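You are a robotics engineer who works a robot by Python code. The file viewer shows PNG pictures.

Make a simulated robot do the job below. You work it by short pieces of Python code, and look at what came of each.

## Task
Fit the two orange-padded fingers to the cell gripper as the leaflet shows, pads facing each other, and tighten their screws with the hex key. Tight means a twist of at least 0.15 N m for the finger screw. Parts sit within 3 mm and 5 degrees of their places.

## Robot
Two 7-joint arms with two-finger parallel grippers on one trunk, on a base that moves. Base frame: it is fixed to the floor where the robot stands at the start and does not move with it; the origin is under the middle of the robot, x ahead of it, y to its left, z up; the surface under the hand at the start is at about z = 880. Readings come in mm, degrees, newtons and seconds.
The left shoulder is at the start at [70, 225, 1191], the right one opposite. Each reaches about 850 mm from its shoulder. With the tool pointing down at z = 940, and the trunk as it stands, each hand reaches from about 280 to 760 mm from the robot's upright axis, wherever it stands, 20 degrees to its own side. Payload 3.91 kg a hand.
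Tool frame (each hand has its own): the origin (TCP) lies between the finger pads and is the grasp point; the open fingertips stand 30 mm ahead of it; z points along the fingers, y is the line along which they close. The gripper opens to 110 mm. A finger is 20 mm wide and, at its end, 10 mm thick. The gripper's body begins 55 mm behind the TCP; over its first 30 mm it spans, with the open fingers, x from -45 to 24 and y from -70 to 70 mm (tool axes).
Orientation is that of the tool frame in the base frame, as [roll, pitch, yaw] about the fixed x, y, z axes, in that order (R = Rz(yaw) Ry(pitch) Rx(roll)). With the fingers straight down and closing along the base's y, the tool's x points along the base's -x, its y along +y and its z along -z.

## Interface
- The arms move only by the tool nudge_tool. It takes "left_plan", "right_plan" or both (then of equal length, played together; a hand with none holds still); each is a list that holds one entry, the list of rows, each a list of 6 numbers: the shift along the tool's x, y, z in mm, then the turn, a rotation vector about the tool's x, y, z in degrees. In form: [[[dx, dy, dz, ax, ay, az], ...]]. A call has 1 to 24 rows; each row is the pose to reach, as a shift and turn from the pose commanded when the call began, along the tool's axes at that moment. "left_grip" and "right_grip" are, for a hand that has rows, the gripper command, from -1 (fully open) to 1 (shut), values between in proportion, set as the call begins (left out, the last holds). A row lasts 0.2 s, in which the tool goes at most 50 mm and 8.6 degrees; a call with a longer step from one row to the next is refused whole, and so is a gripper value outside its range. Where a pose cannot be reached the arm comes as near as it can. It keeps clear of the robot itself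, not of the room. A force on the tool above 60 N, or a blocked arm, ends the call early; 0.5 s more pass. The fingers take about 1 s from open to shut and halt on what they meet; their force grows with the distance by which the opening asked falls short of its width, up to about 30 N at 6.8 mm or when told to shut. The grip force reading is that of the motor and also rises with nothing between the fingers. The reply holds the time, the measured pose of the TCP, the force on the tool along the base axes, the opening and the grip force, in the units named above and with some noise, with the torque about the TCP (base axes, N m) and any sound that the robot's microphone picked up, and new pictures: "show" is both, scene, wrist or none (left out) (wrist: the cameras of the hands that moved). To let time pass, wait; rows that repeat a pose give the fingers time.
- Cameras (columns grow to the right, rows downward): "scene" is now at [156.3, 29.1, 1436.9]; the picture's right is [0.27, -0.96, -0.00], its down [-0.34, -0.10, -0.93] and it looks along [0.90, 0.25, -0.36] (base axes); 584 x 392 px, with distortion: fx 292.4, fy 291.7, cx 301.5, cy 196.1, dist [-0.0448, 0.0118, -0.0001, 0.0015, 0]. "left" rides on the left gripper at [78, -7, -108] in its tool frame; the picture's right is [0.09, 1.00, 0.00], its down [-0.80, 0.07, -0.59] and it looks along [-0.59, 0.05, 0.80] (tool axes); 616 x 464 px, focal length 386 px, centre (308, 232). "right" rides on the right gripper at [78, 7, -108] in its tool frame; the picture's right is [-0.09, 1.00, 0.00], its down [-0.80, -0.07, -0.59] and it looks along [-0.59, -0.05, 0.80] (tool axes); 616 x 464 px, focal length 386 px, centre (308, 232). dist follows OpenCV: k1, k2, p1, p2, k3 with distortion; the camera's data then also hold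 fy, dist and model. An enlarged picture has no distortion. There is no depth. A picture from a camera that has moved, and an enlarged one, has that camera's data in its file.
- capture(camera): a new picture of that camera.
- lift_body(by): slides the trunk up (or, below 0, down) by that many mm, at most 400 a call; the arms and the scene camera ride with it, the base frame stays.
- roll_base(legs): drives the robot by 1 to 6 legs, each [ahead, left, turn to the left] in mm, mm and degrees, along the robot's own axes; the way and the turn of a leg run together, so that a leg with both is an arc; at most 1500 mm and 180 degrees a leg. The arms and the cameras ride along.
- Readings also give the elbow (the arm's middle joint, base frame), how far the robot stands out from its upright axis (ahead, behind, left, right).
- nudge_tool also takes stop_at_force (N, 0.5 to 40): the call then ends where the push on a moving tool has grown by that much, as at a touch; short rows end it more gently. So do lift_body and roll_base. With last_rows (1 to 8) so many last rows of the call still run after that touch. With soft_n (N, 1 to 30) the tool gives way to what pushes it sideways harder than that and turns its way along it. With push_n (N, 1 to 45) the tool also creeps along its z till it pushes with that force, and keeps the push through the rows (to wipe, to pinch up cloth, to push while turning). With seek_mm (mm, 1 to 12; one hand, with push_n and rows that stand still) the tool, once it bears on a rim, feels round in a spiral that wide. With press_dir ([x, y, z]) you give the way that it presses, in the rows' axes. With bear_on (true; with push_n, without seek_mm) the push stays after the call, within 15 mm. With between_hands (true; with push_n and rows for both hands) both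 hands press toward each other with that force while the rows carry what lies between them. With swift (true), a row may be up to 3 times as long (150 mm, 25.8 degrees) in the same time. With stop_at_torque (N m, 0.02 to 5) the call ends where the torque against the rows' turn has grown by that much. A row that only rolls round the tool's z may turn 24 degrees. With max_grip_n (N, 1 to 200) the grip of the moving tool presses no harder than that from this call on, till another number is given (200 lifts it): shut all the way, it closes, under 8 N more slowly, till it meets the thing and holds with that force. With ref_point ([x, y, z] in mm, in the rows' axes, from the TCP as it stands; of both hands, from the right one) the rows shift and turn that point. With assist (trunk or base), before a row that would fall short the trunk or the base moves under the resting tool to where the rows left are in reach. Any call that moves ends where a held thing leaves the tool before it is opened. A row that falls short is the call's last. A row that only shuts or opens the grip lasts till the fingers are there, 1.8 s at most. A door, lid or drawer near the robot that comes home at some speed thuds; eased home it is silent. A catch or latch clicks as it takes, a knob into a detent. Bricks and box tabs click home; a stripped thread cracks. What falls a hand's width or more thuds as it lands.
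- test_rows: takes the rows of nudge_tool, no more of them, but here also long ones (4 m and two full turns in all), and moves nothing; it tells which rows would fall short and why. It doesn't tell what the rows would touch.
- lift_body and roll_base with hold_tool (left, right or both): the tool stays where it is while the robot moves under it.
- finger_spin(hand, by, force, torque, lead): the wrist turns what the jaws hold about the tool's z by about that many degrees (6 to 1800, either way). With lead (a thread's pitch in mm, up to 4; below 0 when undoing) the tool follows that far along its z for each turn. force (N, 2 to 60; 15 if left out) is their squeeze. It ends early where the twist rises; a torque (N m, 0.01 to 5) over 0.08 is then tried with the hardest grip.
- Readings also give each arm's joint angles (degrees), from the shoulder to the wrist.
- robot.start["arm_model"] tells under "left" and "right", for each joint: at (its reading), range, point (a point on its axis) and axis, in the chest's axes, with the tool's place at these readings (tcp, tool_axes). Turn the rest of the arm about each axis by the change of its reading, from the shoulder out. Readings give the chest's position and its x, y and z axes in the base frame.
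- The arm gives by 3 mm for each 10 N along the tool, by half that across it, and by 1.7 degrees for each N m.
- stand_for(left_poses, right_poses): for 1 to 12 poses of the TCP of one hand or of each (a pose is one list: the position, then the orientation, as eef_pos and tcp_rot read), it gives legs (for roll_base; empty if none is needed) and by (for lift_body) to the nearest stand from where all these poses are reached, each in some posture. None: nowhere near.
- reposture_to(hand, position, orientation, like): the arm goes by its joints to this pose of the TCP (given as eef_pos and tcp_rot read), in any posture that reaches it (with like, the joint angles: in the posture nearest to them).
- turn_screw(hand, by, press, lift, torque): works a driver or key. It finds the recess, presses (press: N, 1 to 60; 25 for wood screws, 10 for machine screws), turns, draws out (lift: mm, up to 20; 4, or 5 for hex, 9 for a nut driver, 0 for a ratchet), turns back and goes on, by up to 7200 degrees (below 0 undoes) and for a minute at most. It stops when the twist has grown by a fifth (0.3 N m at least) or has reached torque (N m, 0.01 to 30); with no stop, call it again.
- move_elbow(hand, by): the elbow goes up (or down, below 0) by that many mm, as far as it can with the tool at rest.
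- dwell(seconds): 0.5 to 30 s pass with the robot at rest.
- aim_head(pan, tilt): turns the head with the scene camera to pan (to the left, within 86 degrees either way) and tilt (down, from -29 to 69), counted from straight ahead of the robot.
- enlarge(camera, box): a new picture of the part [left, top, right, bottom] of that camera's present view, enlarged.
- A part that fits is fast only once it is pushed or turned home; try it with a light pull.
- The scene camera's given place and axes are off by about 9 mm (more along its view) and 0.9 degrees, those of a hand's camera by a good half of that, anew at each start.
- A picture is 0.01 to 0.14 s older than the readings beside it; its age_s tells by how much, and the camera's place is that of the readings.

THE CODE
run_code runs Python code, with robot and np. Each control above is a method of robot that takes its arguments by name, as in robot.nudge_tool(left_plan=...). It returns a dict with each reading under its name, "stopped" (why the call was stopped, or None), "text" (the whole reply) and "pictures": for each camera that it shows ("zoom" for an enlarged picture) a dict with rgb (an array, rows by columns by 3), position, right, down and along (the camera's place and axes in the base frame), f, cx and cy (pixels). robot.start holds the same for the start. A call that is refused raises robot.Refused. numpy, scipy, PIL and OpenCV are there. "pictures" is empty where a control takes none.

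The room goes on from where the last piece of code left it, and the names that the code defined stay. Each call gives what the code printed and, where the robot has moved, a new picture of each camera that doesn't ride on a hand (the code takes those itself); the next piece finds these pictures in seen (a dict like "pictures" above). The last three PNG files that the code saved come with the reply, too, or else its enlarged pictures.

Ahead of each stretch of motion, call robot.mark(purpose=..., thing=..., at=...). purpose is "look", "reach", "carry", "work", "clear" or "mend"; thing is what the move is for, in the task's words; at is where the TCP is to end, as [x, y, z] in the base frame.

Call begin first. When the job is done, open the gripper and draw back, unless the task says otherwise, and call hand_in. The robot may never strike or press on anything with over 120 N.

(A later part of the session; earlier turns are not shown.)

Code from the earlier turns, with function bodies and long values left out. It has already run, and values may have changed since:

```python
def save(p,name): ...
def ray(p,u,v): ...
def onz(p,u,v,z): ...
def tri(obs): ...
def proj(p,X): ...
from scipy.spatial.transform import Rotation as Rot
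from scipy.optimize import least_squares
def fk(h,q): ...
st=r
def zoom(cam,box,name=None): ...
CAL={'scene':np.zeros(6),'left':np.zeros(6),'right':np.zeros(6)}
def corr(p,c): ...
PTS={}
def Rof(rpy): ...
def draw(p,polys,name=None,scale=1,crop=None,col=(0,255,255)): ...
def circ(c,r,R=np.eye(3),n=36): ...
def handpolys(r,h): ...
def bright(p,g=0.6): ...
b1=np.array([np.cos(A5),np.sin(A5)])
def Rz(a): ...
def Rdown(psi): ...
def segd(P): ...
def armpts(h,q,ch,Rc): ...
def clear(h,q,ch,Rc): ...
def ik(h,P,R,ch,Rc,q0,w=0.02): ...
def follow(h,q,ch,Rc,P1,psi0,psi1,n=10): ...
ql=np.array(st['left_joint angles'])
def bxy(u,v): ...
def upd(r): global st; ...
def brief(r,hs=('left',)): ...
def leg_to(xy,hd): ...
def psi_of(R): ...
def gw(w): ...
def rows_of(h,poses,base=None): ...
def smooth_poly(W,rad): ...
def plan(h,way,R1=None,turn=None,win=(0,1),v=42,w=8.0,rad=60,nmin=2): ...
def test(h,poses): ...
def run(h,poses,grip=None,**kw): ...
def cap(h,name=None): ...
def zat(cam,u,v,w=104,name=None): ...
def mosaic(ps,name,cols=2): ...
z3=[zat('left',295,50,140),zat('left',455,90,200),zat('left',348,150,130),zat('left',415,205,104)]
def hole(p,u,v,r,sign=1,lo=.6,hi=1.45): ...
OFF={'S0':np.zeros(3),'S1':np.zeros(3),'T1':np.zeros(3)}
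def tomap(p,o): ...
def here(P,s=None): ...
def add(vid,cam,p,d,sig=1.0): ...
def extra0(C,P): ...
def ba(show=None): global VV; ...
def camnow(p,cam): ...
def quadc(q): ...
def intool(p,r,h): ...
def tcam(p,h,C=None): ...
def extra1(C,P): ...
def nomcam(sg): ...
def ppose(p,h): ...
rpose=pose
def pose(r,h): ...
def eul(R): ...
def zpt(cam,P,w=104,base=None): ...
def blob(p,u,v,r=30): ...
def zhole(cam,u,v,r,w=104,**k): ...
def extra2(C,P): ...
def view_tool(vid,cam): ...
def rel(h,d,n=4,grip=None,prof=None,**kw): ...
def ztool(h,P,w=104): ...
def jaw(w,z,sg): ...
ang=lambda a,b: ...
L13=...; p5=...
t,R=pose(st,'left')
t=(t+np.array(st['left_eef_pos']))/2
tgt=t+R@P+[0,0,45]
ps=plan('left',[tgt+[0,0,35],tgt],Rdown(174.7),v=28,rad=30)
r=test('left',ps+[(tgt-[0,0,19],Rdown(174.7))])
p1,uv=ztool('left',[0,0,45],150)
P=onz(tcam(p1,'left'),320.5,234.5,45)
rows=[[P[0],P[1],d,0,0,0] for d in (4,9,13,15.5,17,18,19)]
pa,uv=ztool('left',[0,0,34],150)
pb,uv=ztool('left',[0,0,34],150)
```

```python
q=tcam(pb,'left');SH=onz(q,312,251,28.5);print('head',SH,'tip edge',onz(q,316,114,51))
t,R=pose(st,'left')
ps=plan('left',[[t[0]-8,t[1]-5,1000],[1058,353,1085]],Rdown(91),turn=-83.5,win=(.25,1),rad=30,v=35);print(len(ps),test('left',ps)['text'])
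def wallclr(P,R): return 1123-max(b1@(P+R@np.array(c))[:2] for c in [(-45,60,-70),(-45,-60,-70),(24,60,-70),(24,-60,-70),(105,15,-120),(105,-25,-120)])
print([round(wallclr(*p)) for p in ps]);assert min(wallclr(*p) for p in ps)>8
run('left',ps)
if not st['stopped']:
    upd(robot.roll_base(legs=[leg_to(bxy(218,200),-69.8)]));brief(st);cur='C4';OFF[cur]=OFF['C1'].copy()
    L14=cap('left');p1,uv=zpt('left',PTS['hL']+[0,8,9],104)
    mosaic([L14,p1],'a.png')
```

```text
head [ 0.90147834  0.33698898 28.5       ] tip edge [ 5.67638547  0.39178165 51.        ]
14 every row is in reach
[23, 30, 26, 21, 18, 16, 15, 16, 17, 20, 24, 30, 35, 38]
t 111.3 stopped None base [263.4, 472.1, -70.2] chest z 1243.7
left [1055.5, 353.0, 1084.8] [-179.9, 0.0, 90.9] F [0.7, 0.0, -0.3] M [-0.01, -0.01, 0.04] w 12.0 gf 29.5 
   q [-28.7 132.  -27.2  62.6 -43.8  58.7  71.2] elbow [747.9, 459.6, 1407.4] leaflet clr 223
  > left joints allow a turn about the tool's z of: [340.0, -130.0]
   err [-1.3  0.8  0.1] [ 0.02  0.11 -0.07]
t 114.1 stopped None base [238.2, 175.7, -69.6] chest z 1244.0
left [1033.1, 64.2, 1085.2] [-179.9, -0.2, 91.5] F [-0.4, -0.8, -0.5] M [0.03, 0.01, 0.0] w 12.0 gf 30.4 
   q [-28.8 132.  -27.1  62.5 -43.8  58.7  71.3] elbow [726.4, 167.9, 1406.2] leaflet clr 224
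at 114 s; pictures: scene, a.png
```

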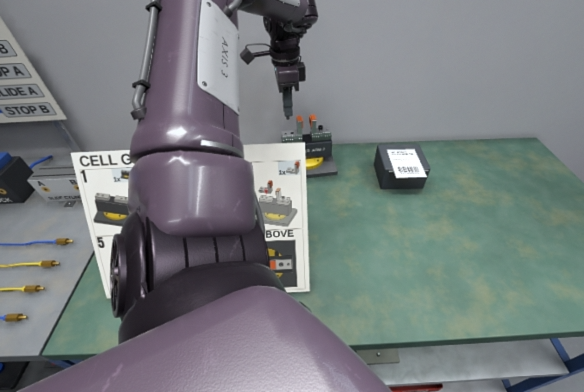

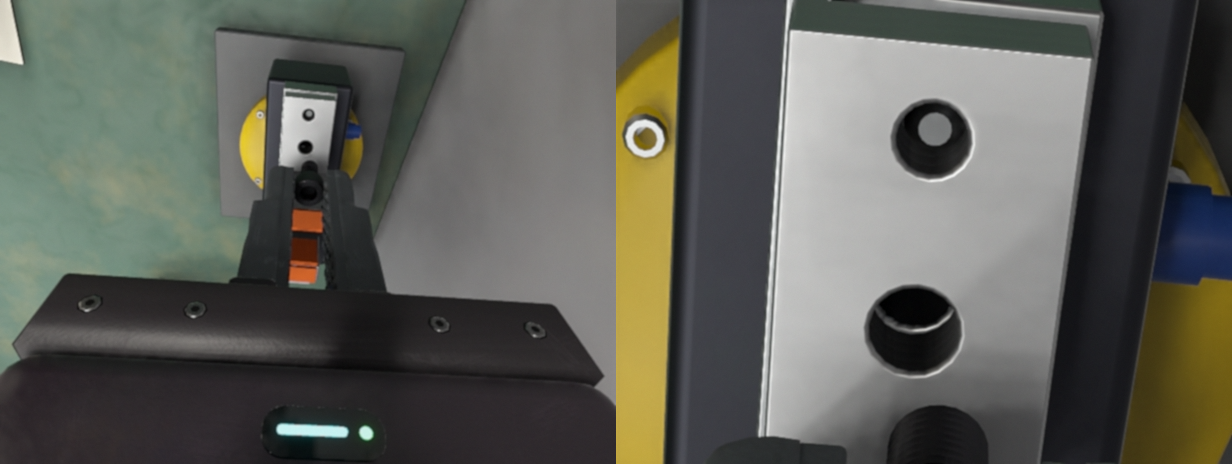

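```python
t,R=pose(st,'left');t=(t+np.array(st['left_eef_pos']))/2;q=tcam(p1,'left')
hs=hole(p1,298,331,46);hp=hole(p1,316,139,40)
zp=t[2]-988.8;H=onz(q,*hs,zp);Pn=onz(q,*hp,zp);print(zp,H,Pn,np.linalg.norm(H-Pn),'thread far rim',onz(q,298,328,zp+9),'pin',onz(q,319,129,zp+1.1),'w',np.linalg.norm(onz(q,174,30,zp)-onz(q,476,58,zp)))
TIP=np.array([1.2,.35,0]);d=H-TIP-[0,0,58]
rows=[[d[0]*a,d[1]*a,d[2]*b,0,0,0] for a,b in [(.3,.1),(.75,.36),(1,.68),(1,.92),(1,1)]]
upd(robot.nudge_tool(left_plan=[rows]));brief(st)
p1,uv=ztool('left',[12,0,58],120)
t,R=pose(st,'left');p3,uv=zpt('scene',t+[0,0,-45],60)
mosaic([bright(p1,.8),p3],'a.png')
q=tcam(p1,'left');hp2=hole(p1,*proj(q,TIP+[0,0,58]+Pn-H),41);e=onz(q,*hp2,58)-(Pn-H)-TIP;print(e)
```

```text
hole 296.6 329.8 axes 90.1 96.7 55
  hole 314.9 138.7 axes 79.6 80.6 67
96.24890404549183 [-7.92391681 -0.73188752 96.24890405] [11.17868091 -0.66481746 96.24890405] 19.102715461875256 thread far rim [-11.65071186  -0.31152187 105.24890405] pin [11.74488955 -0.33091801 97.34890405] w 27.615360138493045
t 115.6 stopped None base [238.2, 175.6, -69.6] chest z 1244.2
left [1033.1, 56.6, 1046.1] [-179.8, -0.1, 91.5] F [0.1, 0.5, -0.1] M [0.01, -0.03, -0.01] w 12.0 gf 30.4 
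   q [-32.6 129.  -23.2  62.8 -42.1  54.6  73.4] elbow [736.2, 164.5, 1387.3] leaflet clr 202
  > left joints allow a turn about the tool's z of: [340.0, -130.0]
  hole 314.5 158.3 axes 81.3 84.0 67
[-1.29598395 -0.49609296 58.        ]
at 116 s; pictures: scene, a.png
```

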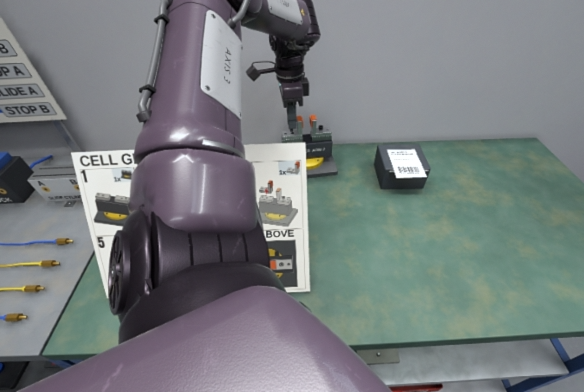

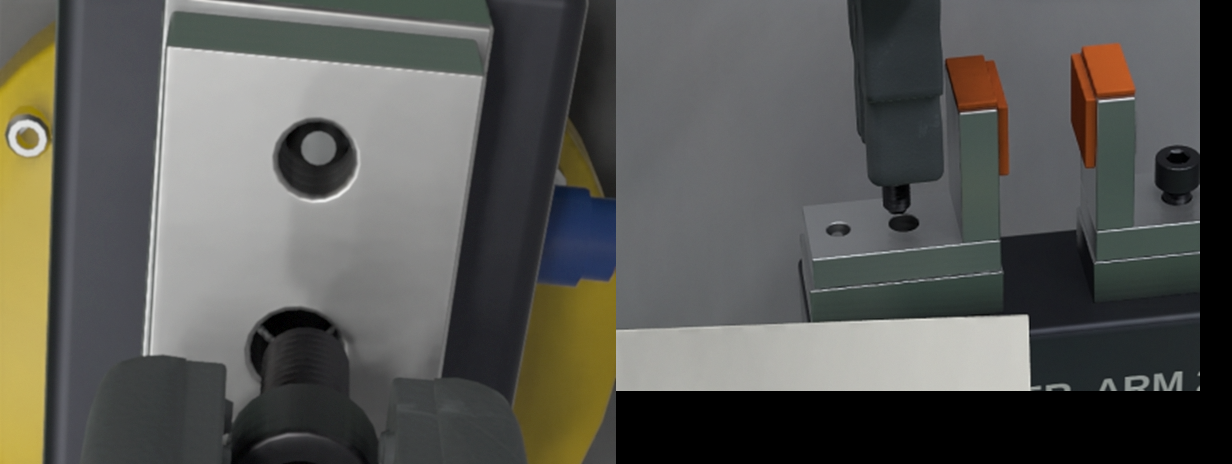

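```python
rows=[[-1.0,-.3,z_,0,0,0] for z_ in (1.5,4.5,8,11,13.5,15.5,17,18,19,20,21,22)]
upd(robot.nudge_tool(left_plan=[rows],stop_at_force=4));brief(st)
p1,uv=ztool('left',[10,0,38],150)
t,R=pose(st,'left');p3,uv=zpt('scene',t+[0,-20,-35],60)
mosaic([bright(p1,.8),p3],'a.png')
```

```text
t 118.0 stopped stopped in row 10 (left hand): the force on the tool changed by as much as was asked; the commanded pose now lies on the row's line, as far along as the tool got base [238.2, 175.7, -69.6] chest z 1244.2
left [1032.7, 56.1, 1027.7] [-179.9, -0.1, 91.6] F [1.0, 2.4, 0.6] M [0.05, -0.04, 0.01] w 12.0 gf 30.2 
   q [-34.5 127.7 -21.6  62.8 -41.3  52.8  74.3] elbow [742.7, 164.6, 1381.6] leaflet clr 193
  > left joints allow a turn about the tool's z of: [330.0, -130.0]
  > stopped in row 10 (left hand): the force on the tool changed by as much as was asked; the commanded pose now lies on the row's line, as far along as the tool got
at 118 s; pictures: scene, a.png
```

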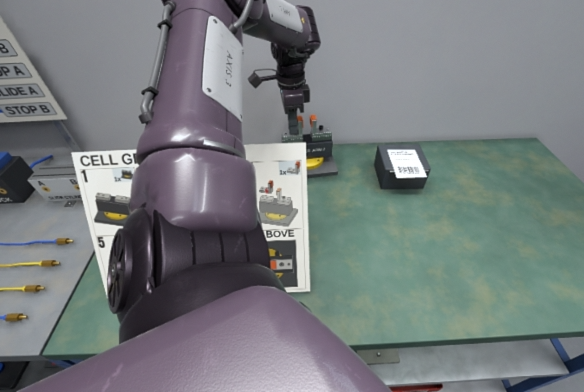

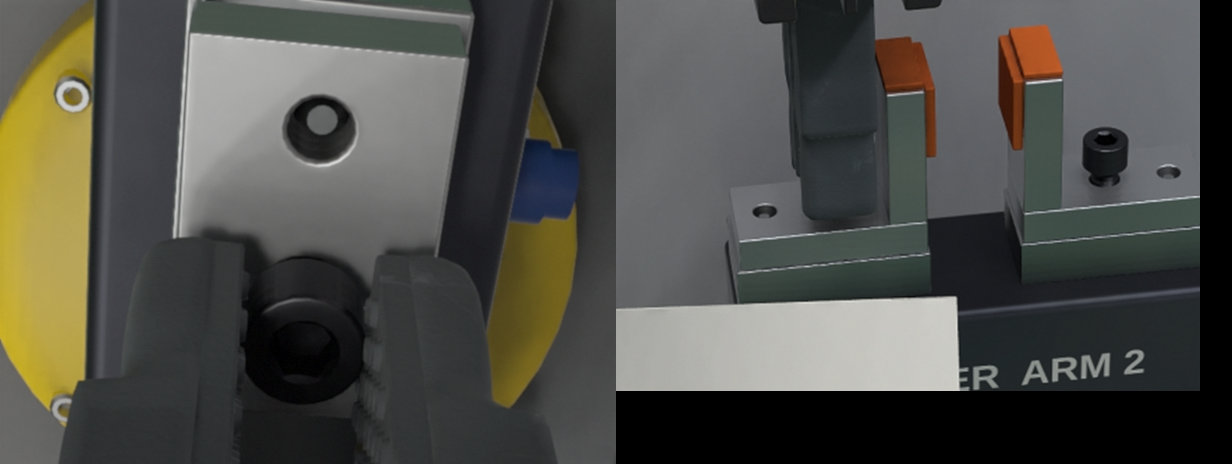

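```python
zk=PTS['k6'][2]
q=tomap(corr(z3[2],CAL['left']+VV['l3']),OFF['T1'])
Kt=onz(q,541,139,zk);Km=onz(q,130,184,zk);Ks=onz(q,90,340,zk);Ks2=onz(q,77,235,zk)
uk=(Kt-Km)/np.linalg.norm(Kt-Km);us=(Ks-Ks2)/np.linalg.norm(Ks-Ks2);Kc=Kt+uk*((Ks-Kt)@uk)
print(Kt,Kc,Ks,'long',np.linalg.norm(Kt-Kc),'short',np.linalg.norm(Ks-Kc),np.degrees(np.arctan2(uk[1],uk[0])),np.degrees(np.arctan2(us[1],us[0])),'6 from tip',np.linalg.norm(PTS['k6']-Kt))
def frame(x,z):
    x=np.array(x,float);z=np.array(z,float);z/=np.linalg.norm(z);x=x-z*(x@z);x/=np.linalg.norm(x);return np.array([x,np.cross(z,x),z]).T
from scipy.spatial.transform import Slerp
def follow2(h,q,ch,Rc,P1,R1,n=12):
    P0,R0,_=armpts(h,q,ch,Rc);sl=Slerp([0,1],Rot.from_matrix([R0,R1]))
    for s in np.linspace(0,1,n+1)[1:]: q,e=ik(h,P0+(np.array(P1)-P0)*s,sl(s).as_matrix(),ch,Rc,q)
    return q,e
ch=np.array([0,0,1244.]);qr=np.array(st['right_joint angles'])
for a in (35,45,55):
  for M in ([400,0,1130],[400,0,1200],[460,0,1150]):
    s_,c_=np.sin(np.radians(a)),np.cos(np.radians(a))
    zR=np.array([0,s_,-c_]);zL=np.array([0,-c_,-s_]);RL=frame(zR,zL);RR=frame([-1,0,0],zR);M=np.array(M,float)
    qa,ea=follow2('left',ql,ch,np.eye(3),M-27*zL,RL);qb,eb=follow2('right',qr,ch,np.eye(3),M-60*zR,RR)
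    print(a,M,qa.round(),round(ea,1),qb.round(),round(eb,1))
for hd in (50,60):
  for v in (60,140):
    for n in ('hL','hR'):
        ch=np.array([*bxy(218,v),1244]);Rc=Rz(hd);q,e=follow('right',qr,ch,Rc,PTS[n]+[0,0,105],180+hd,240)
        print(hd,v,n,q.round(),round(e,1),round(clear('right',q,ch,Rc)))
```

```text
[1031.44065812  341.23088867  884.88569651] [954.56663949 391.3664945  884.88569651] [936.63415035 363.87021753 884.88569651] long 91.77795874867027 short 32.82711400054111 -33.111538719895485 -123.90407686824416 6 from tip 47.45976523952164
35 [ 400.    0. 1130.] [-44. 126.  46. 126. -12.  30.  92.] 0.0 [ 94.  45. -64. 117. -79.  25. 172.] 0.0
35 [ 400.    0. 1200.] [-37. 125.  52. 124. -15.  37. 100.] 0.0 [104.  41. -63. 110. -84.  33. 172.] 2.5
35 [ 460.    0. 1150.] [-48. 132.  50. 113. -11.  37.  92.] 0.0 [ 125.   42. -103.  105.  -55.   40.  172.] 0.0
45 [ 400.    0. 1130.] [-40. 133.  49. 125. -20.  32.  96.] 0.0 [ 97.  57. -74. 122. -60.  29. 172.] 0.0
45 [ 400.    0. 1200.] [-34. 132.  55. 122. -23.  40. 102.] 0.0 [ 90.  47. -51. 115. -80.  30. 172.] 0.0
45 [ 460.    0. 1150.] [-44. 138.  51. 112. -20.  39.  94.] 0.0 [ 120.   50. -102.  109.  -46.   39.  172.] 0.0
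55 [ 400.    0. 1130.] [-38. 140.  53. 122. -28.  34.  99.] 0.0 [105.  65. -93. 125. -40.  32. 172.] 0.0
55 [ 400.    0. 1200.] [-32. 139.  57. 118. -31.  44. 102.] 0.0 [ 82.  56. -50. 120. -66.  32. 172.] 0.0
55 [ 460.    0. 1150.] [-41. 145.  52. 109. -28.  41.  95.] 0.0 [ 116.   57. -105.  112.  -34.   39.  172.] 0.0
50 60 hL [ 113.   42. -147.   27.  -84.   43.   59.] 13.7 179
50 60 hR [ 120.   53. -147.   33.  -84.   36.   54.] 15.1 209
50 140 hL [ 123.   55. -147.   38.  -84.   33.   56.] 13.8 188
50 140 hR [ 126.   63. -147.   35.  -84.   28.   47.] 25.6 195
60 60 hL [ 127.   62. -147.   38.  -84.   28.   60.] 23.3 188
60 60 hR [ 128.   68. -147.   32.  -84.   25.   50.] 40.9 192
60 140 hL [ 129.   69. -147.   34.  -84.   24.   51.] 45.4 164
60 140 hR [ 122.   70. -147.   18.  -84.   29.   36.] 56.3 149
at 118 s; pictures: none, as the robot has not moved
```

```python
ch=np.array([0,0,1244.])
for yaw in (25,40):
  for a in (40,50):
   for M in ([430,0,1100],[430,0,1000]):
    s_,c_=np.sin(np.radians(a)),np.cos(np.radians(a));Y=Rz(yaw)
    zR=Y@[0,s_,-c_];zL=Y@[0,-c_,-s_];RL=frame(zR,zL);RR=frame(Y@[-1,0,0],zR);M=np.array(M,float)
    qa,ea=follow2('left',ql,ch,np.eye(3),M-27*zL,RL);qb,eb=follow2('right',qr,ch,np.eye(3),M-60*zR,RR)
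    print(yaw,a,M,qa.round(),round(ea,1),qb.round(),round(eb,1))
for zc in (1350,1430):
 for hd in (35,45,55):
  for v in (80,):
    for n in ('hL','hR'):
        ch=np.array([*bxy(218,v),zc]);Rc=Rz(hd);q,e=follow('right',qr,ch,Rc,PTS[n]+[0,0,105],180+hd,240)
        print(zc,hd,v,n,q.round(),round(e,1),round(clear('right',q,ch,Rc)))
```

```text
25 40 [ 430.    0. 1100.] [-43. 131.  46. 133. -18.   3. 111.] 0.0 [ 121.   38. -112.  100.  -48.   53.  147.] 0.0
25 40 [ 430.    0. 1000.] [-59. 135.  40. 130.  -7.  -7.  97.] 0.0 [ 112.   37. -119.  101.  -40.   44.  143.] 0.0
25 50 [ 430.    0. 1100.] [-40. 138.  50. 129. -26.  11. 118.] 0.0 [ 115.   43. -111.   99.  -42.   56.  146.] 0.0
25 50 [ 430.    0. 1000.] [-54. 142.  44. 128. -18.  -3. 108.] 0.0 [ 107.   41. -118.   98.  -35.   49.  141.] 0.0
40 40 [ 430.    0. 1100.] [-40. 136.  48. 139. -24. -12. 130.] 0.0 [ 122.   27. -117.   89.  -53.   65.  128.] 0.0
40 40 [ 430.    0. 1000.] [-58. 140.  40. 135.  -9. -26. 113.] 0.0 [ 113.   27. -122.   90.  -45.   56.  128.] 0.0
40 50 [ 430.    0. 1100.] [-37. 143.  53. 133. -32.  -0. 137.] 0.0 [ 117.   30. -116.   86.  -50.   70.  127.] 0.0
40 50 [ 430.    0. 1000.] [-53. 147.  45. 132. -23. -16. 128.] 0.0 [ 108.   29. -121.   86.  -41.   63.  125.] 0.0
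1350 35 80 hL [  94.   22. -147.   18.  -65.   52.   73.] 22.0 197
1350 35 80 hR [  94.   29. -147.   17.  -68.   52.   64.] 14.8 211
1350 45 80 hL [  95.   34. -147.   18.  -72.   52.   66.] 4.6 201
1350 45 80 hR [  97.   43. -147.   20.  -73.   50.   58.] 0.2 217
1350 55 80 hL [ 108.   55. -147.   36.  -71.   39.   67.] 0.0 233
1350 55 80 hR [ 112.   64. -147.   36.  -74.   35.   57.] 0.0 246
1430 35 80 hL [  84.   21. -147.   14.  -54.   52.   81.] 22.8 213
1430 35 80 hR [  84.   28. -147.   14.  -55.   53.   73.] 14.5 225
1430 45 80 hL [  84.   33. -147.   14.  -58.   55.   76.] 3.3 218
1430 45 80 hR [  89.   44. -147.   24.  -56.   50.   72.] 0.0 245
1430 55 80 hL [  96.   55. -147.   36.  -56.   42.   78.] 0.0 254
1430 55 80 hR [  99.   64. -147.   38.  -58.   40.   69.] 0.0 267
at 118 s; pictures: none, as the robot has not moved
```

```python
robot.mark(purpose='clear',thing='second finger screw',at=[1033,56,1090])
upd(robot.nudge_tool(left_plan=[[[0]*6]],left_grip=gw(21)));brief(st)
t,R=pose(st,'left');GK=Kt-27*uk;psK=np.degrees(np.arctan2(uk[1],uk[0]))
robot.mark(purpose='reach',thing='hex key',at=[GK[0],GK[1],916])
ps=plan('left',[[t[0],t[1]+3,1088],[985,158,1050]],Rdown(psK),turn=psK-91.6,win=(.33,1),rad=22,w=8.4,v=35);print(len(ps),test('left',ps)['text'])
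print([round(wallclr(*p)) for p in ps]);print([p[0].round().tolist() for p in ps[:6]]);assert min(wallclr(*p) for p in ps)>12
run('left',ps)
if not st['stopped']:
    p3,uv=zpt('scene',PTS['hL']+[0,-38,25],60)
    upd(robot.roll_base(legs=[leg_to(bxy(219,400),-69.6)]));brief(st);cur='T5';OFF[cur]=np.zeros(3)
    L15=cap('left');p5,uv=zpt('left',PTS['k6']-8*uk,200);mosaic([p3,L15,p5],'a.png')
    print([proj(camnow(p5,'left'),P).round() for P in (Kt,PTS['k6'],Kc,Ks)])
```

```text
t 119.5 stopped None base [238.1, 175.6, -69.6] chest z 1244.2
left [1033.0, 56.4, 1028.4] [-179.8, -0.2, 91.6] F [-1.0, 0.3, 0.4] M [0.0, -0.01, 0.01] w 21.5 gf 0.0 
   q [-34.8 127.6 -21.5  62.5 -41.2  53.   74.2] elbow [740.5, 163.3, 1379.1] leaflet clr 192
  > left_mean force: [0.3, 0.73, 0.64]
  > right_mean force: [-0.08, -0.11, 0.24]
  > left joints allow a turn about the tool's z of: [330.0, -130.0]
19 every row is in reach
[33, 33, 42, 45, 47, 50, 54, 46, 40, 35, 33, 32, 33, 36, 40, 41, 45, 50, 52]
[[1034.0, 56.0, 1042.0], [1034.0, 58.0, 1069.0], [1030.0, 67.0, 1082.0], [1027.0, 74.0, 1082.0], [1024.0, 80.0, 1080.0], [1021.0, 86.0, 1078.0]]
t 123.7 stopped None base [238.2, 175.6, -69.6] chest z 1245.1
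left [983.8, 158.1, 1048.3] [180.0, -0.1, -33.2] F [-0.9, 0.2, 0.8] M [0.04, 0.01, 0.0] w 21.5 gf 0.1 
   q [-21.6 142.9 -60.8  87.2   4.5  50.4 -27.3] elbow [688.2, 168.2, 1456.4] leaflet clr 192
  > left joints allow a turn about the tool's z of: [170.0, -250.0]
   err [-0.2  0.7 -1.4] [-0.04 -0.08 -0.12]
t 125.9 stopped None base [255.9, 377.0, -69.3] chest z 1243.9
left [1001.2, 361.5, 1050.5] [179.9, -0.1, -33.1] F [0.2, 0.0, 0.6] M [-0.03, -0.01, -0.03] w 21.5 gf 0.0 
   q [-21.6 142.9 -60.7  87.2   4.5  50.4 -27.1] elbow [706.4, 373.3, 1449.6] leaflet clr 191
[array([329., -20.]), array([311., 199.]), array([293., 368.]), array([419., 378.])]
at 126 s; pictures: scene, a.png
```

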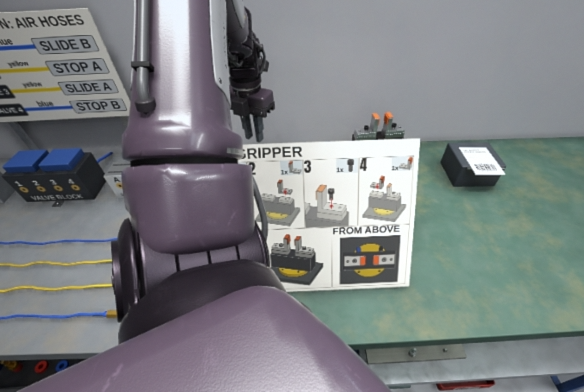

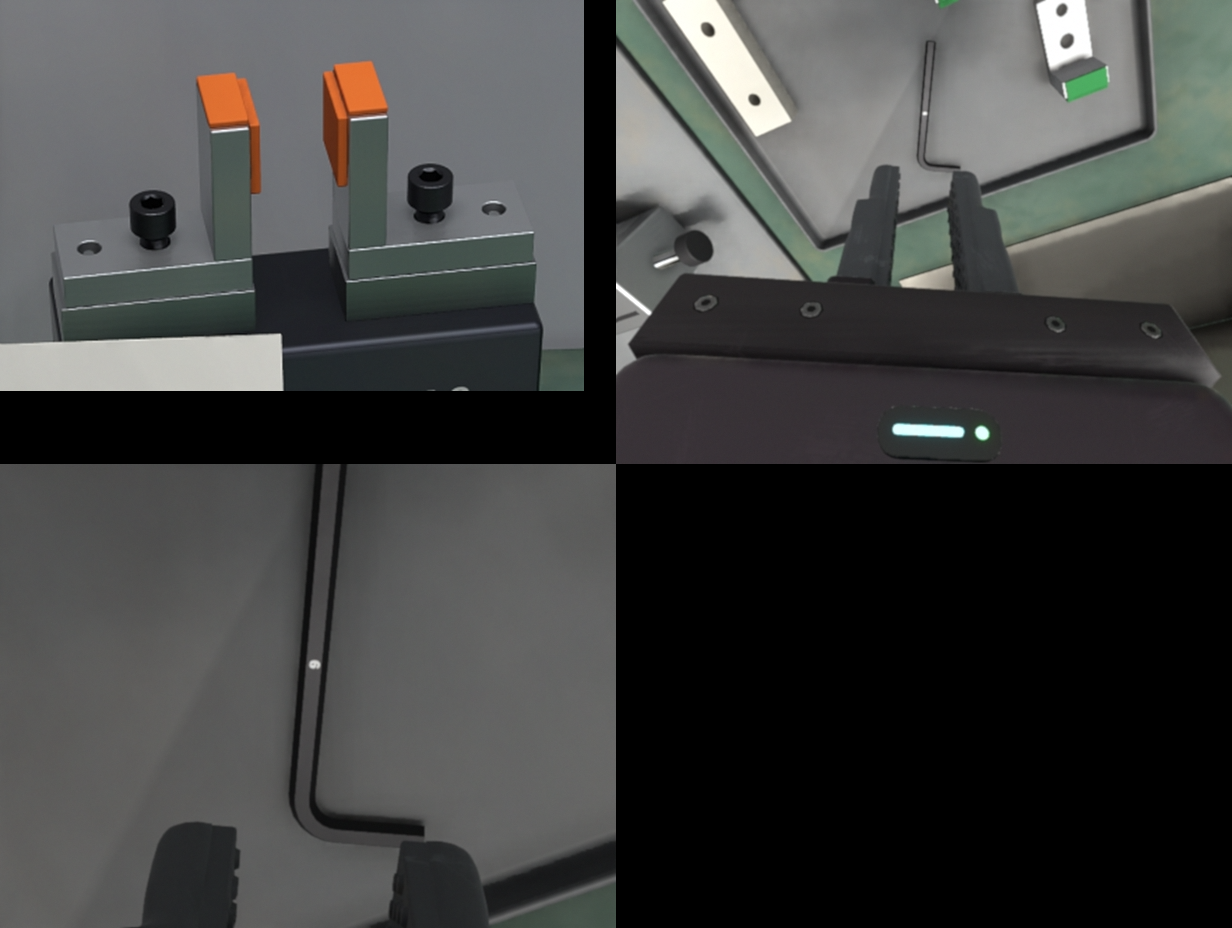

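```python
def pavg(h):
    t,R=pose(st,h)
    if not st.get('_avg'+h):
        a,Ra=rpose(st,h);t=(t+a)/2;R=Rot.from_matrix([R,Ra]).mean().as_matrix();st['_pp'+h]=(t,R);st['_avg'+h]=True
    return t,R
t,R=pavg('left');q=tcam(p5,'left');zz=t[2]-zk
P6=onz(q,314.5,200.5,zz);a=onz(q,331.5,0,zz);b=onz(q,303,330,zz);u=(a-b)/np.linalg.norm(a-b);print(P6,u)
tgt=t+R@(P6+20.5*u)+[0,0,42];ud=R@u
ps=plan('left',[tgt+[0,0,35],tgt],Rdown(np.degrees(np.arctan2(ud[1],ud[0]))),v=30,rad=30);r=test('left',ps);print(r['text'])
run('left',ps)
p1,uv=ztool('left',[-8,0,42],260);save(bright(p1,.8),'a.png')
```

```text
[-11.50426191   1.79122938 165.32484153] [ 0.99998078 -0.00620025  0.        ]
every row is in reach
t 127.6 stopped None base [255.9, 376.8, -69.3] chest z 1245.6
left [1007.7, 352.3, 927.4] [-180.0, 0.2, -32.6] F [0.4, -0.6, -0.2] M [-0.01, -0.03, -0.01] w 21.5 gf 0.1 
   q [-35.5 129.1 -49.   80.8   1.9  40.1 -27.4] elbow [754.8, 368.4, 1381.7] leaflet clr 130
  > left joints allow a turn about the tool's z of: [180.0, -250.0]
   err [ 0.6  0.4 -0.1] [0.15 0.21 0.18]
at 128 s; pictures: scene, a.png
```

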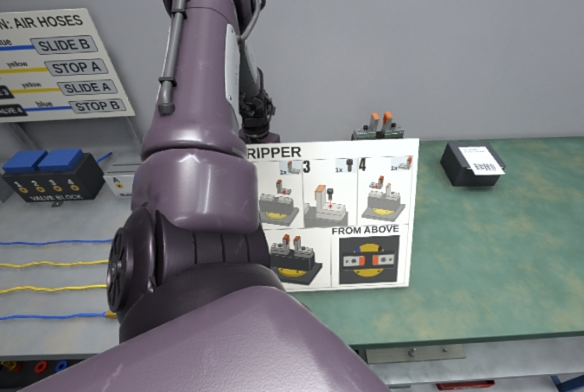

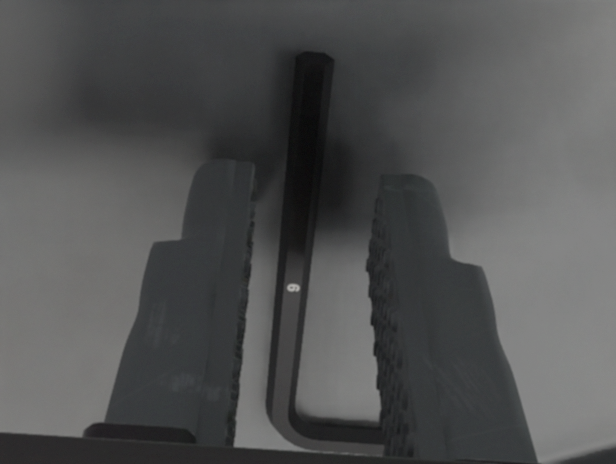

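```python
q=tcam(p1,'left');a=onz(q,313.5,68,42);b=onz(q,293,288,42);c=onz(q,281,405,42);print(a,b,c)
dy=np.interp(0,[b[0],a[0]],[b[1],a[1]]);dth=np.degrees(np.arctan2((a-c)[1],(a-c)[0]));print(dy,dth)
rows=[[0,dy,d,0,0,dth] for d in (3.5,7.5,10,11.5,12.5,13.5,14.5,15.5)]
upd(robot.nudge_tool(left_plan=[rows],stop_at_force=3));brief(st)
upd(robot.nudge_tool(left_plan=[[[0,0,-.6,0,0,0]]*5],left_grip=1));brief(st)
KEYPOSE=pavg('left');KEYST=st
pa,uv=ztool('left',[-8,0,42],260)
robot.mark(purpose='carry',thing='hex key',at=[650,60,1200])
upd(robot.nudge_tool(left_plan=[[[0,0,-d,0,0,0] for d in (2,6,12,20,30)]]));brief(st)
pb,uv=ztool('left',[-8,0,42],260)
mosaic([bright(pa),bright(pb)],'a.png')
```

```text
[25.38149309 -1.94619153 42.        ] [-21.55687188  -1.8979972   42.        ] [-53.73851581  -2.11290261  42.        ]
-1.920130884989116 0.12072580338855138
t 129.7 stopped stopped in row 8 (left hand): the force on the tool changed by as much as was asked; the commanded pose now lies on the row's line, as far along as the tool got base [255.9, 376.8, -69.3] chest z 1245.5
left [1010.1, 355.8, 915.5] [179.9, 0.2, -32.6] F [-1.2, -0.6, 1.5] M [0.0, 0.04, 0.01] w 21.2 gf 0.1 
   q [-37.6 127.3 -47.3  79.3   1.7  39.5 -27.7] elbow [763.6, 370.4, 1371.0] leaflet clr 125
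  > left joints allow a turn about the tool's z of: [170.0, -250.0]
  > stopped in row 8 (left hand): the force on the tool changed by as much as was asked; the commanded pose now lies on the row's line, as far along as the tool got
t 132.1 stopped None base [255.9, 376.8, -69.3] chest z 1245.6
left [1009.8, 355.4, 913.7] [-179.8, -0.2, -32.5] F [0.4, -0.2, 0.6] M [0.04, -0.03, 0.02] w 5.8 gf 30.3 
   q [-37.2 127.5 -47.6  79.8   1.7  38.8 -27.8] elbow [761.7, 373.7, 1370.2] leaflet clr 125
  > left_mean force: [0.32, 0.1, 0.8]
  > right_mean force: [-0.15, -0.16, 0.02]
  > left joints allow a turn about the tool's z of: [170.0, -250.0]
t 133.4 stopped None base [255.9, 376.8, -69.3] chest z 1245.6
left [1009.6, 356.0, 943.2] [-179.8, -0.2, -32.5] F [-0.8, 0.0, -0.3] M [-0.02, -0.02, -0.02] w 5.8 gf 29.6 
   q [-32.7 130.7 -51.2  82.    1.7  40.9 -27.8] elbow [750.1, 369.1, 1394.4] leaflet clr 138
  > left joints allow a turn about the tool's z of: [180.0, -250.0]
at 133 s; pictures: scene, a.png
```

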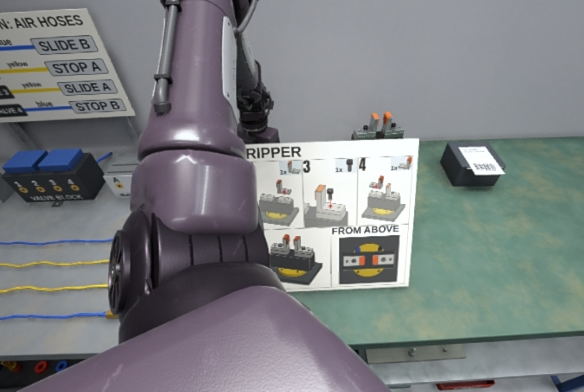

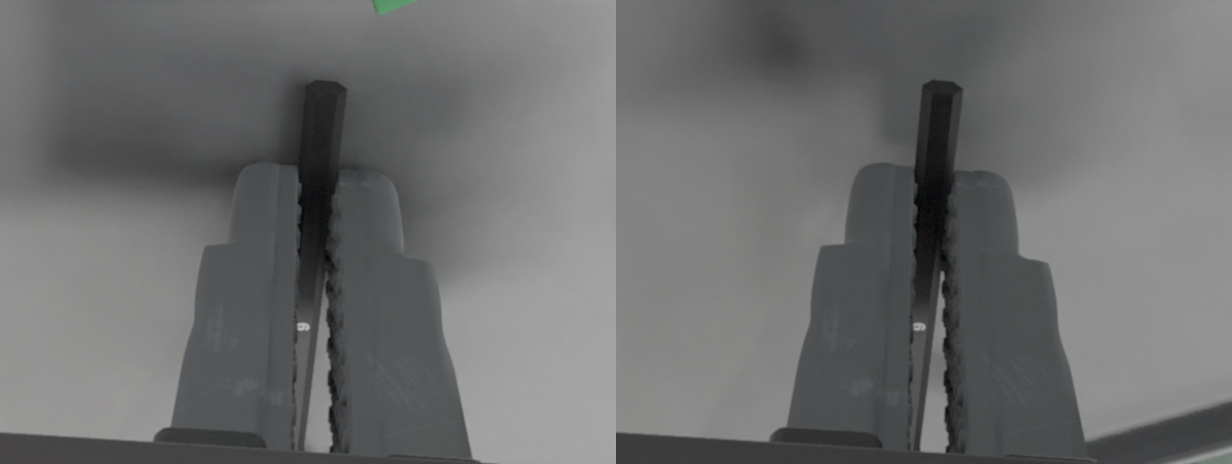

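```python
def robo():
    x,y,h=st['robot x, y, heading'];return np.array([x,y,0.]),Rz(h)
def hand_poses():
    o,Rb=robo();Y=Rb@Rz(25);s_=c_=np.sqrt(.5)
    zR=Y@[0,s_,-c_];zL=Y@[0,-c_,-s_];M=o+Rb@[440,0,1130]
    return M-27*zL,frame(zR,zL),M,frame(Y@[-1,0,0],zR)
PLh,RLh,M,RRh=hand_poses();t,R=pavg('left')
ps=plan('left',[[t[0]-15,t[1]-10,1250],[700,160,1250],PLh],RLh,turn=78,win=(.2,1),rad=110,v=46,w=7);print(len(ps),test('left',ps)['text'])
def hpts(P,R): return [P+R@np.array(c) for c in [(-45,60,-70),(-45,-60,-70),(24,60,-70),(24,-60,-70),(105,0,-120),(0,0,30),(-70,0,30),(-70,35,30),(27,0,30)]]
cl=[round(min(segd(p) for p in hpts(*pp))) for pp in ps];print(cl,[round(wallclr(*p)) for p in ps[:10]])
assert min(cl)>40 and len(ps)<=24
run('left',ps)
if not st['stopped']:
    upd(robot.aim_head(pan=0,tilt=45))
    upd(robot.roll_base(legs=[leg_to(bxy(216,90),-5)]));brief(st,('left','right'))
    pb,uv=ztool('left',[-8,0,42],260);t,R=pavg('left');cur='H';OFF[cur]=np.zeros(3)
    p3,uv=zpt('scene',t+R@[-25,10,27],130);mosaic([bright(pb),bright(p3)],'a.png')
```

```text
23 every row is in reach
[174, 154, 134, 128, 124, 110, 104, 98, 88, 84, 82, 74, 69, 81, 103, 130, 133, 133, 146, 168, 191, 211, 220] [47, 49, 51, 53, 55, 55, 66, 92, 124, 157]
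t 138.5 stopped None base [255.9, 376.8, -69.3] chest z 1245.1
left [420.8, -20.2, 1153.0] [-179.7, 45.2, 45.6] F [-0.1, 0.1, 0.4] M [0.01, 0.04, 0.02] w 5.8 gf 29.6 
   q [-33.1 136.2  46.7 130.7 -20.7  11.9 119.6] elbow [722.3, 334.2, 1426.8] leaflet clr 272
  > left joints allow a turn about the tool's z of: [290.0, -60.0]
   err [-3.2  1.4  4.7] [ 0.01  0.33 -0.21]
t 143.5 stopped None base [223.5, 69.6, -5.3] chest z 1244.7
left [650.5, 46.7, 1153.6] [-179.8, 45.1, 109.7] F [1.0, -0.2, -0.2] M [0.01, 0.01, 0.01] w 5.8 gf 30.2 
   q [-33.1 136.1  46.7 130.7 -20.7  11.9 119.6] elbow [464.3, 474.0, 1426.2] leaflet clr 120
right [692.3, -130.4, 1268.6] [-179.9, -0.1, 174.7] F [-0.2, -0.3, 0.6] M [-0.01, -0.01, 0.01] w 110.3 gf 0.0 
   q [ 152.3   16.9 -133.    85.   -83.9   58.7  137.5] elbow [410.4, -247.4, 1495.9] leaflet clr 240
at 144 s; pictures: scene, a.png
```

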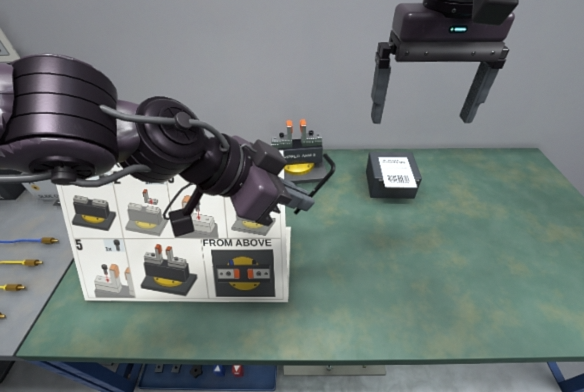

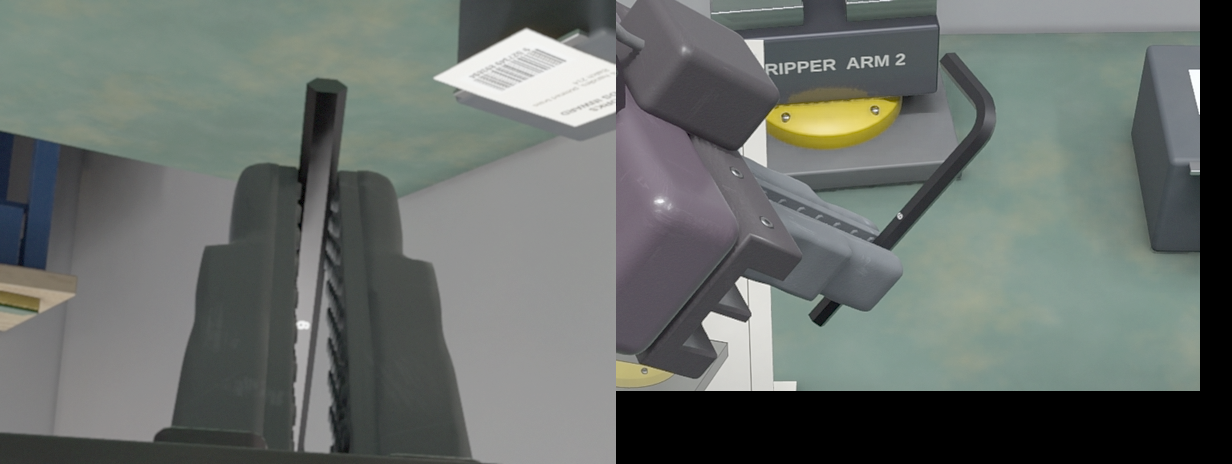

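```python
rt1=zat('right',175,205,104);rt2=zat('right',455,185,104)
tL,RL=pavg('left')
RR=np.array([-RL[:,1],np.cross(RL[:,0],-RL[:,1]),RL[:,0]]).T
GR=tL+RL@[-61,0,27.6]
robot.mark(purpose='reach',thing='hex key',at=[float(x) for x in GR])
t,R=pavg('right')
ps=plan('right',[GR-85*RR[:,2],GR-58*RR[:,2]],RR,v=25,w=7,rad=25);print(len(ps),test('right',ps+[(GR,RR)])['text'])
run('right',ps,grip=gw(28))
R3=cap('right');p1=zat('right',300,190,220);p3,uv=zpt('scene',GR-15*RR[:,2],130)
mosaic([bright(rt1),bright(rt2),bright(p1,.7),bright(p3)],'a.png')
```

```text
9 every row is in reach
t 146.4 stopped None base [223.4, 69.5, -5.3] chest z 1245.6
right [685.3, -51.3, 1217.2] [135.2, -0.2, -160.2] F [0.1, 0.0, -0.4] M [0.0, -0.02, 0.0] w 28.1 gf 0.1 
   q [ 127.5   40.6 -112.5   92.2  -55.7   66.2  139.3] elbow [448.8, -359.9, 1386.6] leaflet clr 160
  > right joints allow a turn about the tool's z of: [40.0, -340.0]
   err [-1.3 -0.2  0.6] [ 0.12 -0.12  0.08]
at 146 s; pictures: scene, a.png
```

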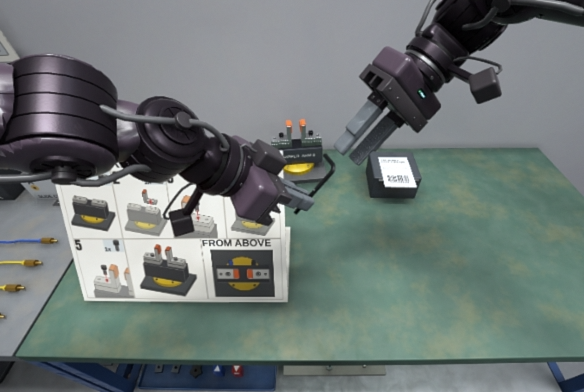

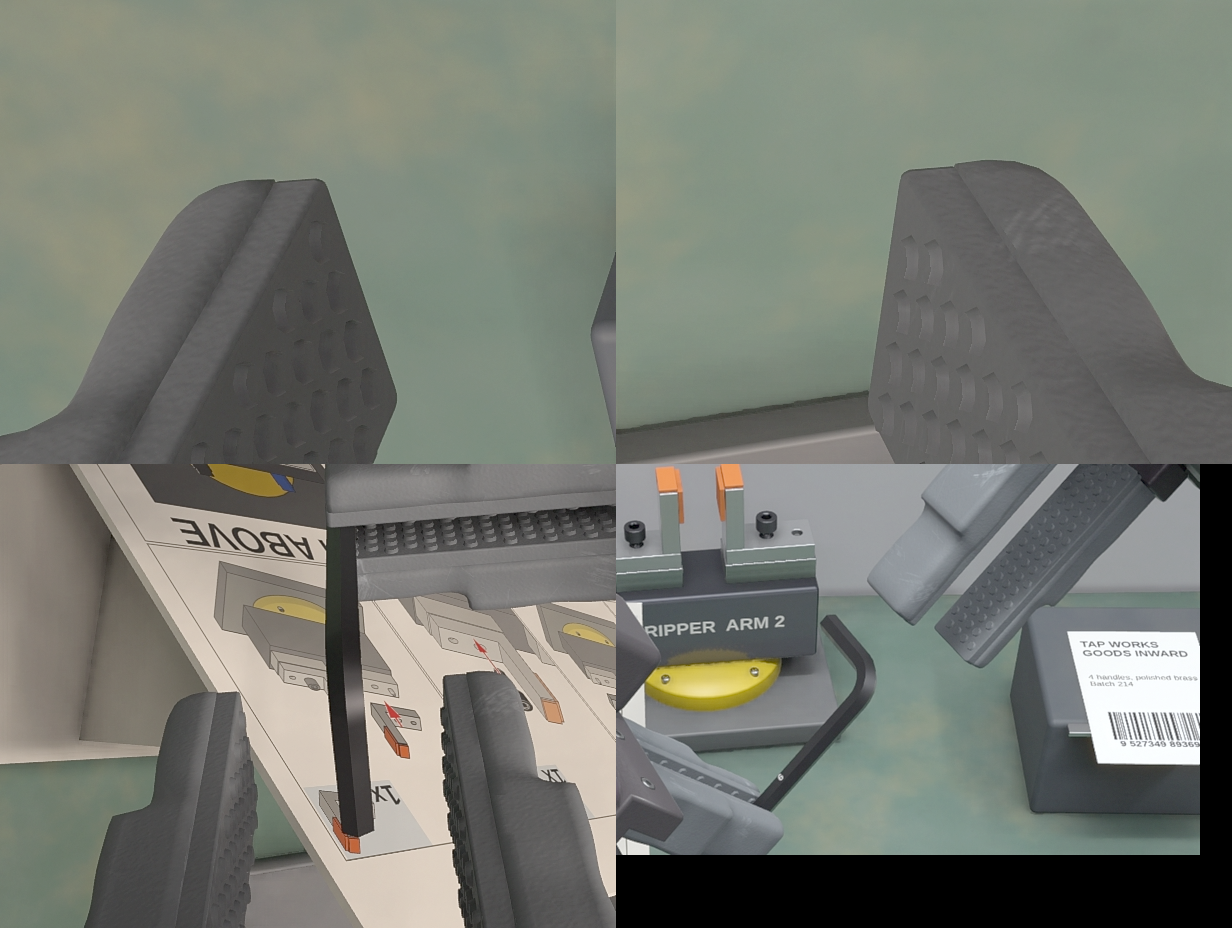

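```python
c0=CAL['right'].copy()
tipobs=[(rt1,(323,179),-1,110.3),(rt2,(286,171),1,110.3),(p1,(237,228),-1,28.1),(p1,(445,210),1,28.1)]
def f(x):
    r=[]
    for p,uv,sg,w in tipobs:
        P=onz(tcam(p,'right',{'right':x[:6]}),*uv,29.8);r+=[(P[0]-9.5)/.15,(P[1]-sg*(w/2+x[6]))/.15]
    return np.concatenate([r,(x[:6]-c0)/[4,4,6,.25,.25,.25],[(x[6]-1.2)/.3]])
s=least_squares(f,np.append(c0,1.2));print(s.x.round(2),s.fun.round(1));CALr_old=c0;CAL['right']=s.x[:6]
print(onz(tcam(rt1,'right'),398,398,29.8))
def keyline(t,R,pts=None):
    a=[(26,0)]+[(-56-10*np.sin(u),10-10*np.cos(u)) for u in np.linspace(0,np.pi/2,6)]+[(-66,33)]
    L=[t+R@np.array([x,y,27.6]) for x,y in a];return L+L[::-1]
tL,RL=pavg('left');tR,RRn=pavg('right')
def tips(t,R,w): return [[t+R@np.array([x,sg*y,30]) for x,y in [(-10,w/2+1),(10,w/2+1),(10,w/2+12),(-10,w/2+12)]] for sg in (-1,1)]
K_R=[RRn.T@(P-tR) for P in keyline(tL,RL)];print(K_R[0],K_R[1],K_R[7])
p2=zat('right',310,150,300)
tl=[[RRn.T@(P-tR) for P in poly] for poly in tips(tL,RL,5.8)]
draw(bright(tcam(p2,'right'),.7),[K_R]+tl,'a.png',1.6)
draw(bright(corr(p3,CAL['scene'])),[keyline(tL,RL)]+tips(tR,RRn,28.1)+tips(tL,RL,5.8),'b.png',1.8)
```

```text
[-1.66 -6.87 -6.3   0.28 -0.24  0.03  1.26] [-0.3  0.2 -0.3  0.1 -0.7 -0.3  1.3 -0.  -0.2 -1.  -1.   0.2 -0.3  1.
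  0.2]
[ -9.87014925 -56.27025979  29.8       ]
[ -1.80295696  -1.70057101 143.46853033] [-1.71234584 -1.79444328 61.46863413] [-34.70115152  -1.89640983  51.43228508]
at 146 s; pictures: a.png, b.png
```

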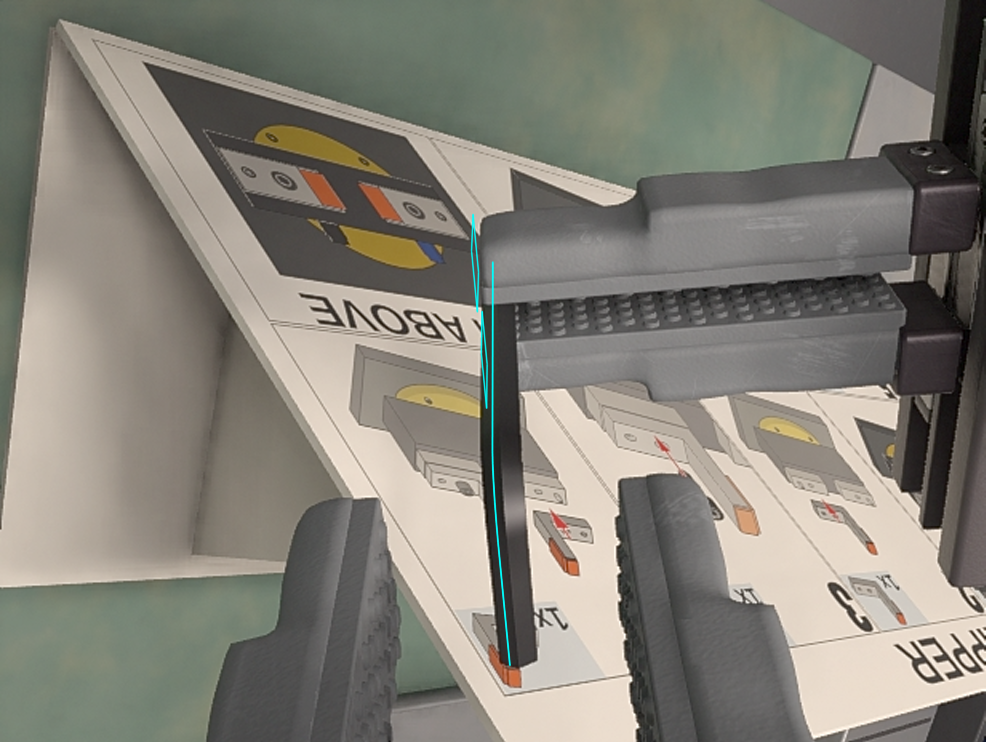

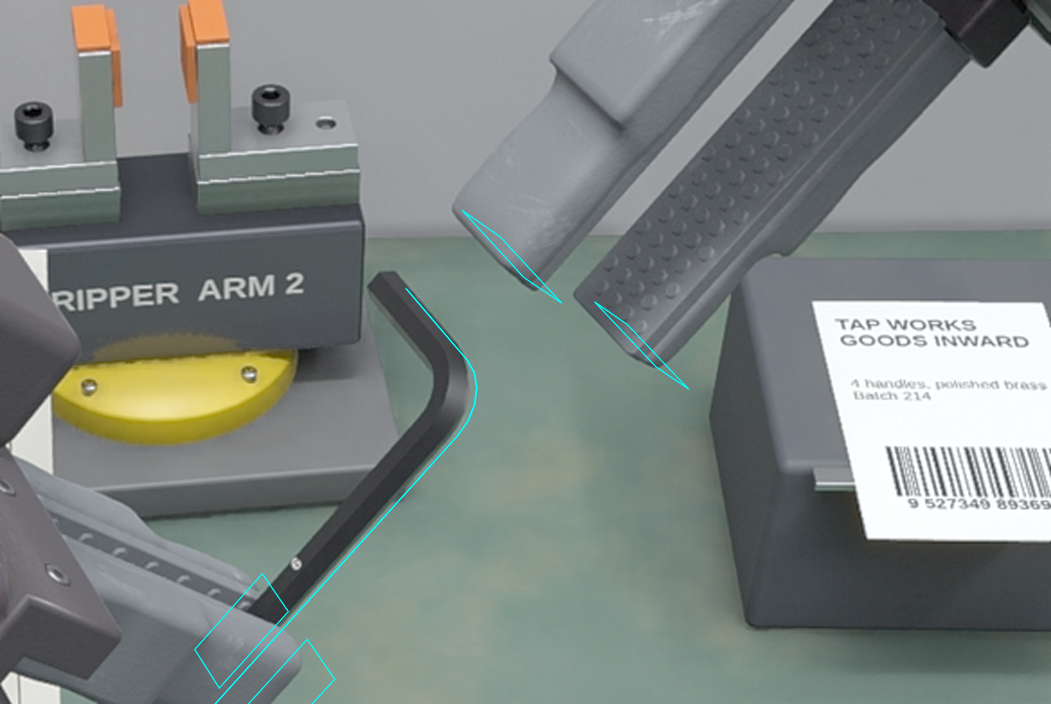

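```python
d=[-1.5,-.3,56.5]
rows=[[d[0]*a,d[1]*a,d[2]*b,0,0,0] for a,b in [(.4,.08),(.9,.28),(1,.54),(1,.78),(1,.94),(1,1)]]
upd(robot.nudge_tool(right_plan=[rows]));brief(st,('right',))
p2=zat('right',310,190,300);p3,uv=zpt('scene',GR+15*RR[:,2],130)
KR0=[np.array([x,0,z]) for x,z in [(0,87)]+[(-10+10*np.cos(u),5-10*np.sin(u)) for u in np.linspace(0,np.pi/2,6)]+[(-33,-5)]];KR0=KR0+KR0[::-1]
mosaic([draw(bright(tcam(p2,'right'),.7),[KR0]),bright(p3)],'a.png')
```

```text
t 147.9 stopped None base [223.4, 69.5, -5.3] chest z 1245.6
right [674.3, -14.1, 1178.4] [135.2, -0.2, -160.2] F [-1.0, -0.5, 0.2] M [0.0, -0.01, 0.0] w 28.1 gf 0.1 
   q [ 119.9   40.8 -107.1   97.8  -51.5   57.4  145.1] elbow [462.4, -362.5, 1358.9] leaflet clr 130
  > right joints allow a turn about the tool's z of: [40.0, -350.0]
at 148 s; pictures: scene, a.png
```

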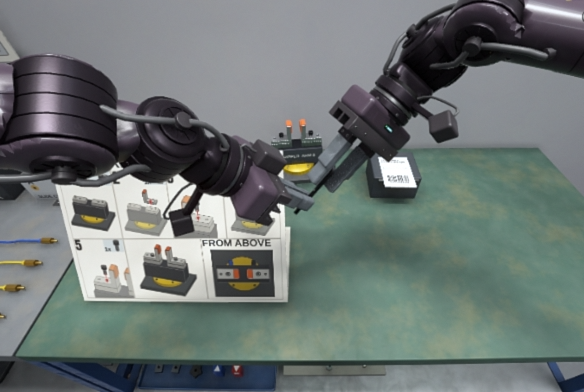

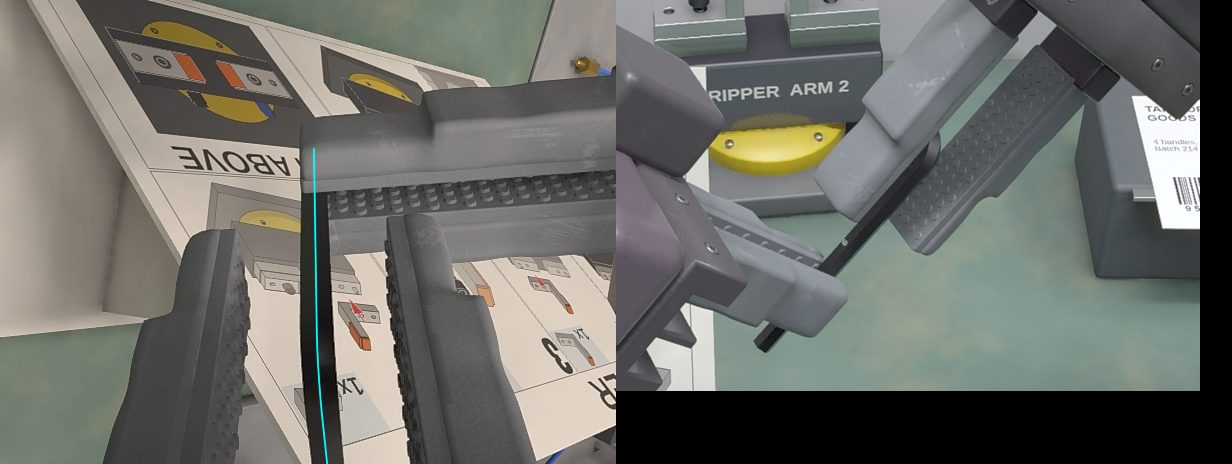

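```python
tR,RRn=pavg('right');tL,RL=pavg('left')
p3,uv=zpt('scene',tR+30*RRn[:,2],70)
qs=corr(p3,CAL['scene']);qs=dict(qs);qs['position']=RRn.T@(qs['position']-tR)
for k in ('right','down','along'): qs[k]=RRn.T@qs[k]
pads=[[np.array([x,sg*15.3,z]) for x,z in [(-10,30),(10,30),(10,-20),(-10,-20)]] for sg in (-1,1)]
draw(bright(qs),pads+[KR0],'a.png',2)
p2,uv=ztool('right',[-5,0,10],200);draw(bright(tcam(p2,'right'),.5),[[[0,0,-5]],[[-33,0,-5]],[[-33,0,-8]]],'b.png',1.5)
p4,uv=ztool('right',[0,15,55],150);tl=[[RRn.T@(tL+RL@np.array([x,sg*4.15,z])-tR) for x,z in [(-10,30),(10,30),(10,-20),(-10,-20)]] for sg in (-1,1)]
draw(bright(tcam(p4,'right'),.7),tl,'c.png',1.5);print(np.round(tl,1))
```

```text
[[[ 4.4 -2.9 52. ]
  [ 4.4 -2.9 72. ]
  [ 4.2 47.1 71.9]
  [ 4.3 47.1 51.9]]

 [[-3.9 -3.  51.9]
  [-3.9 -2.9 71.9]
  [-4.1 47.1 71.9]
  [-4.  47.  51.9]]]
at 148 s; pictures: a.png, b.png, c.png
```

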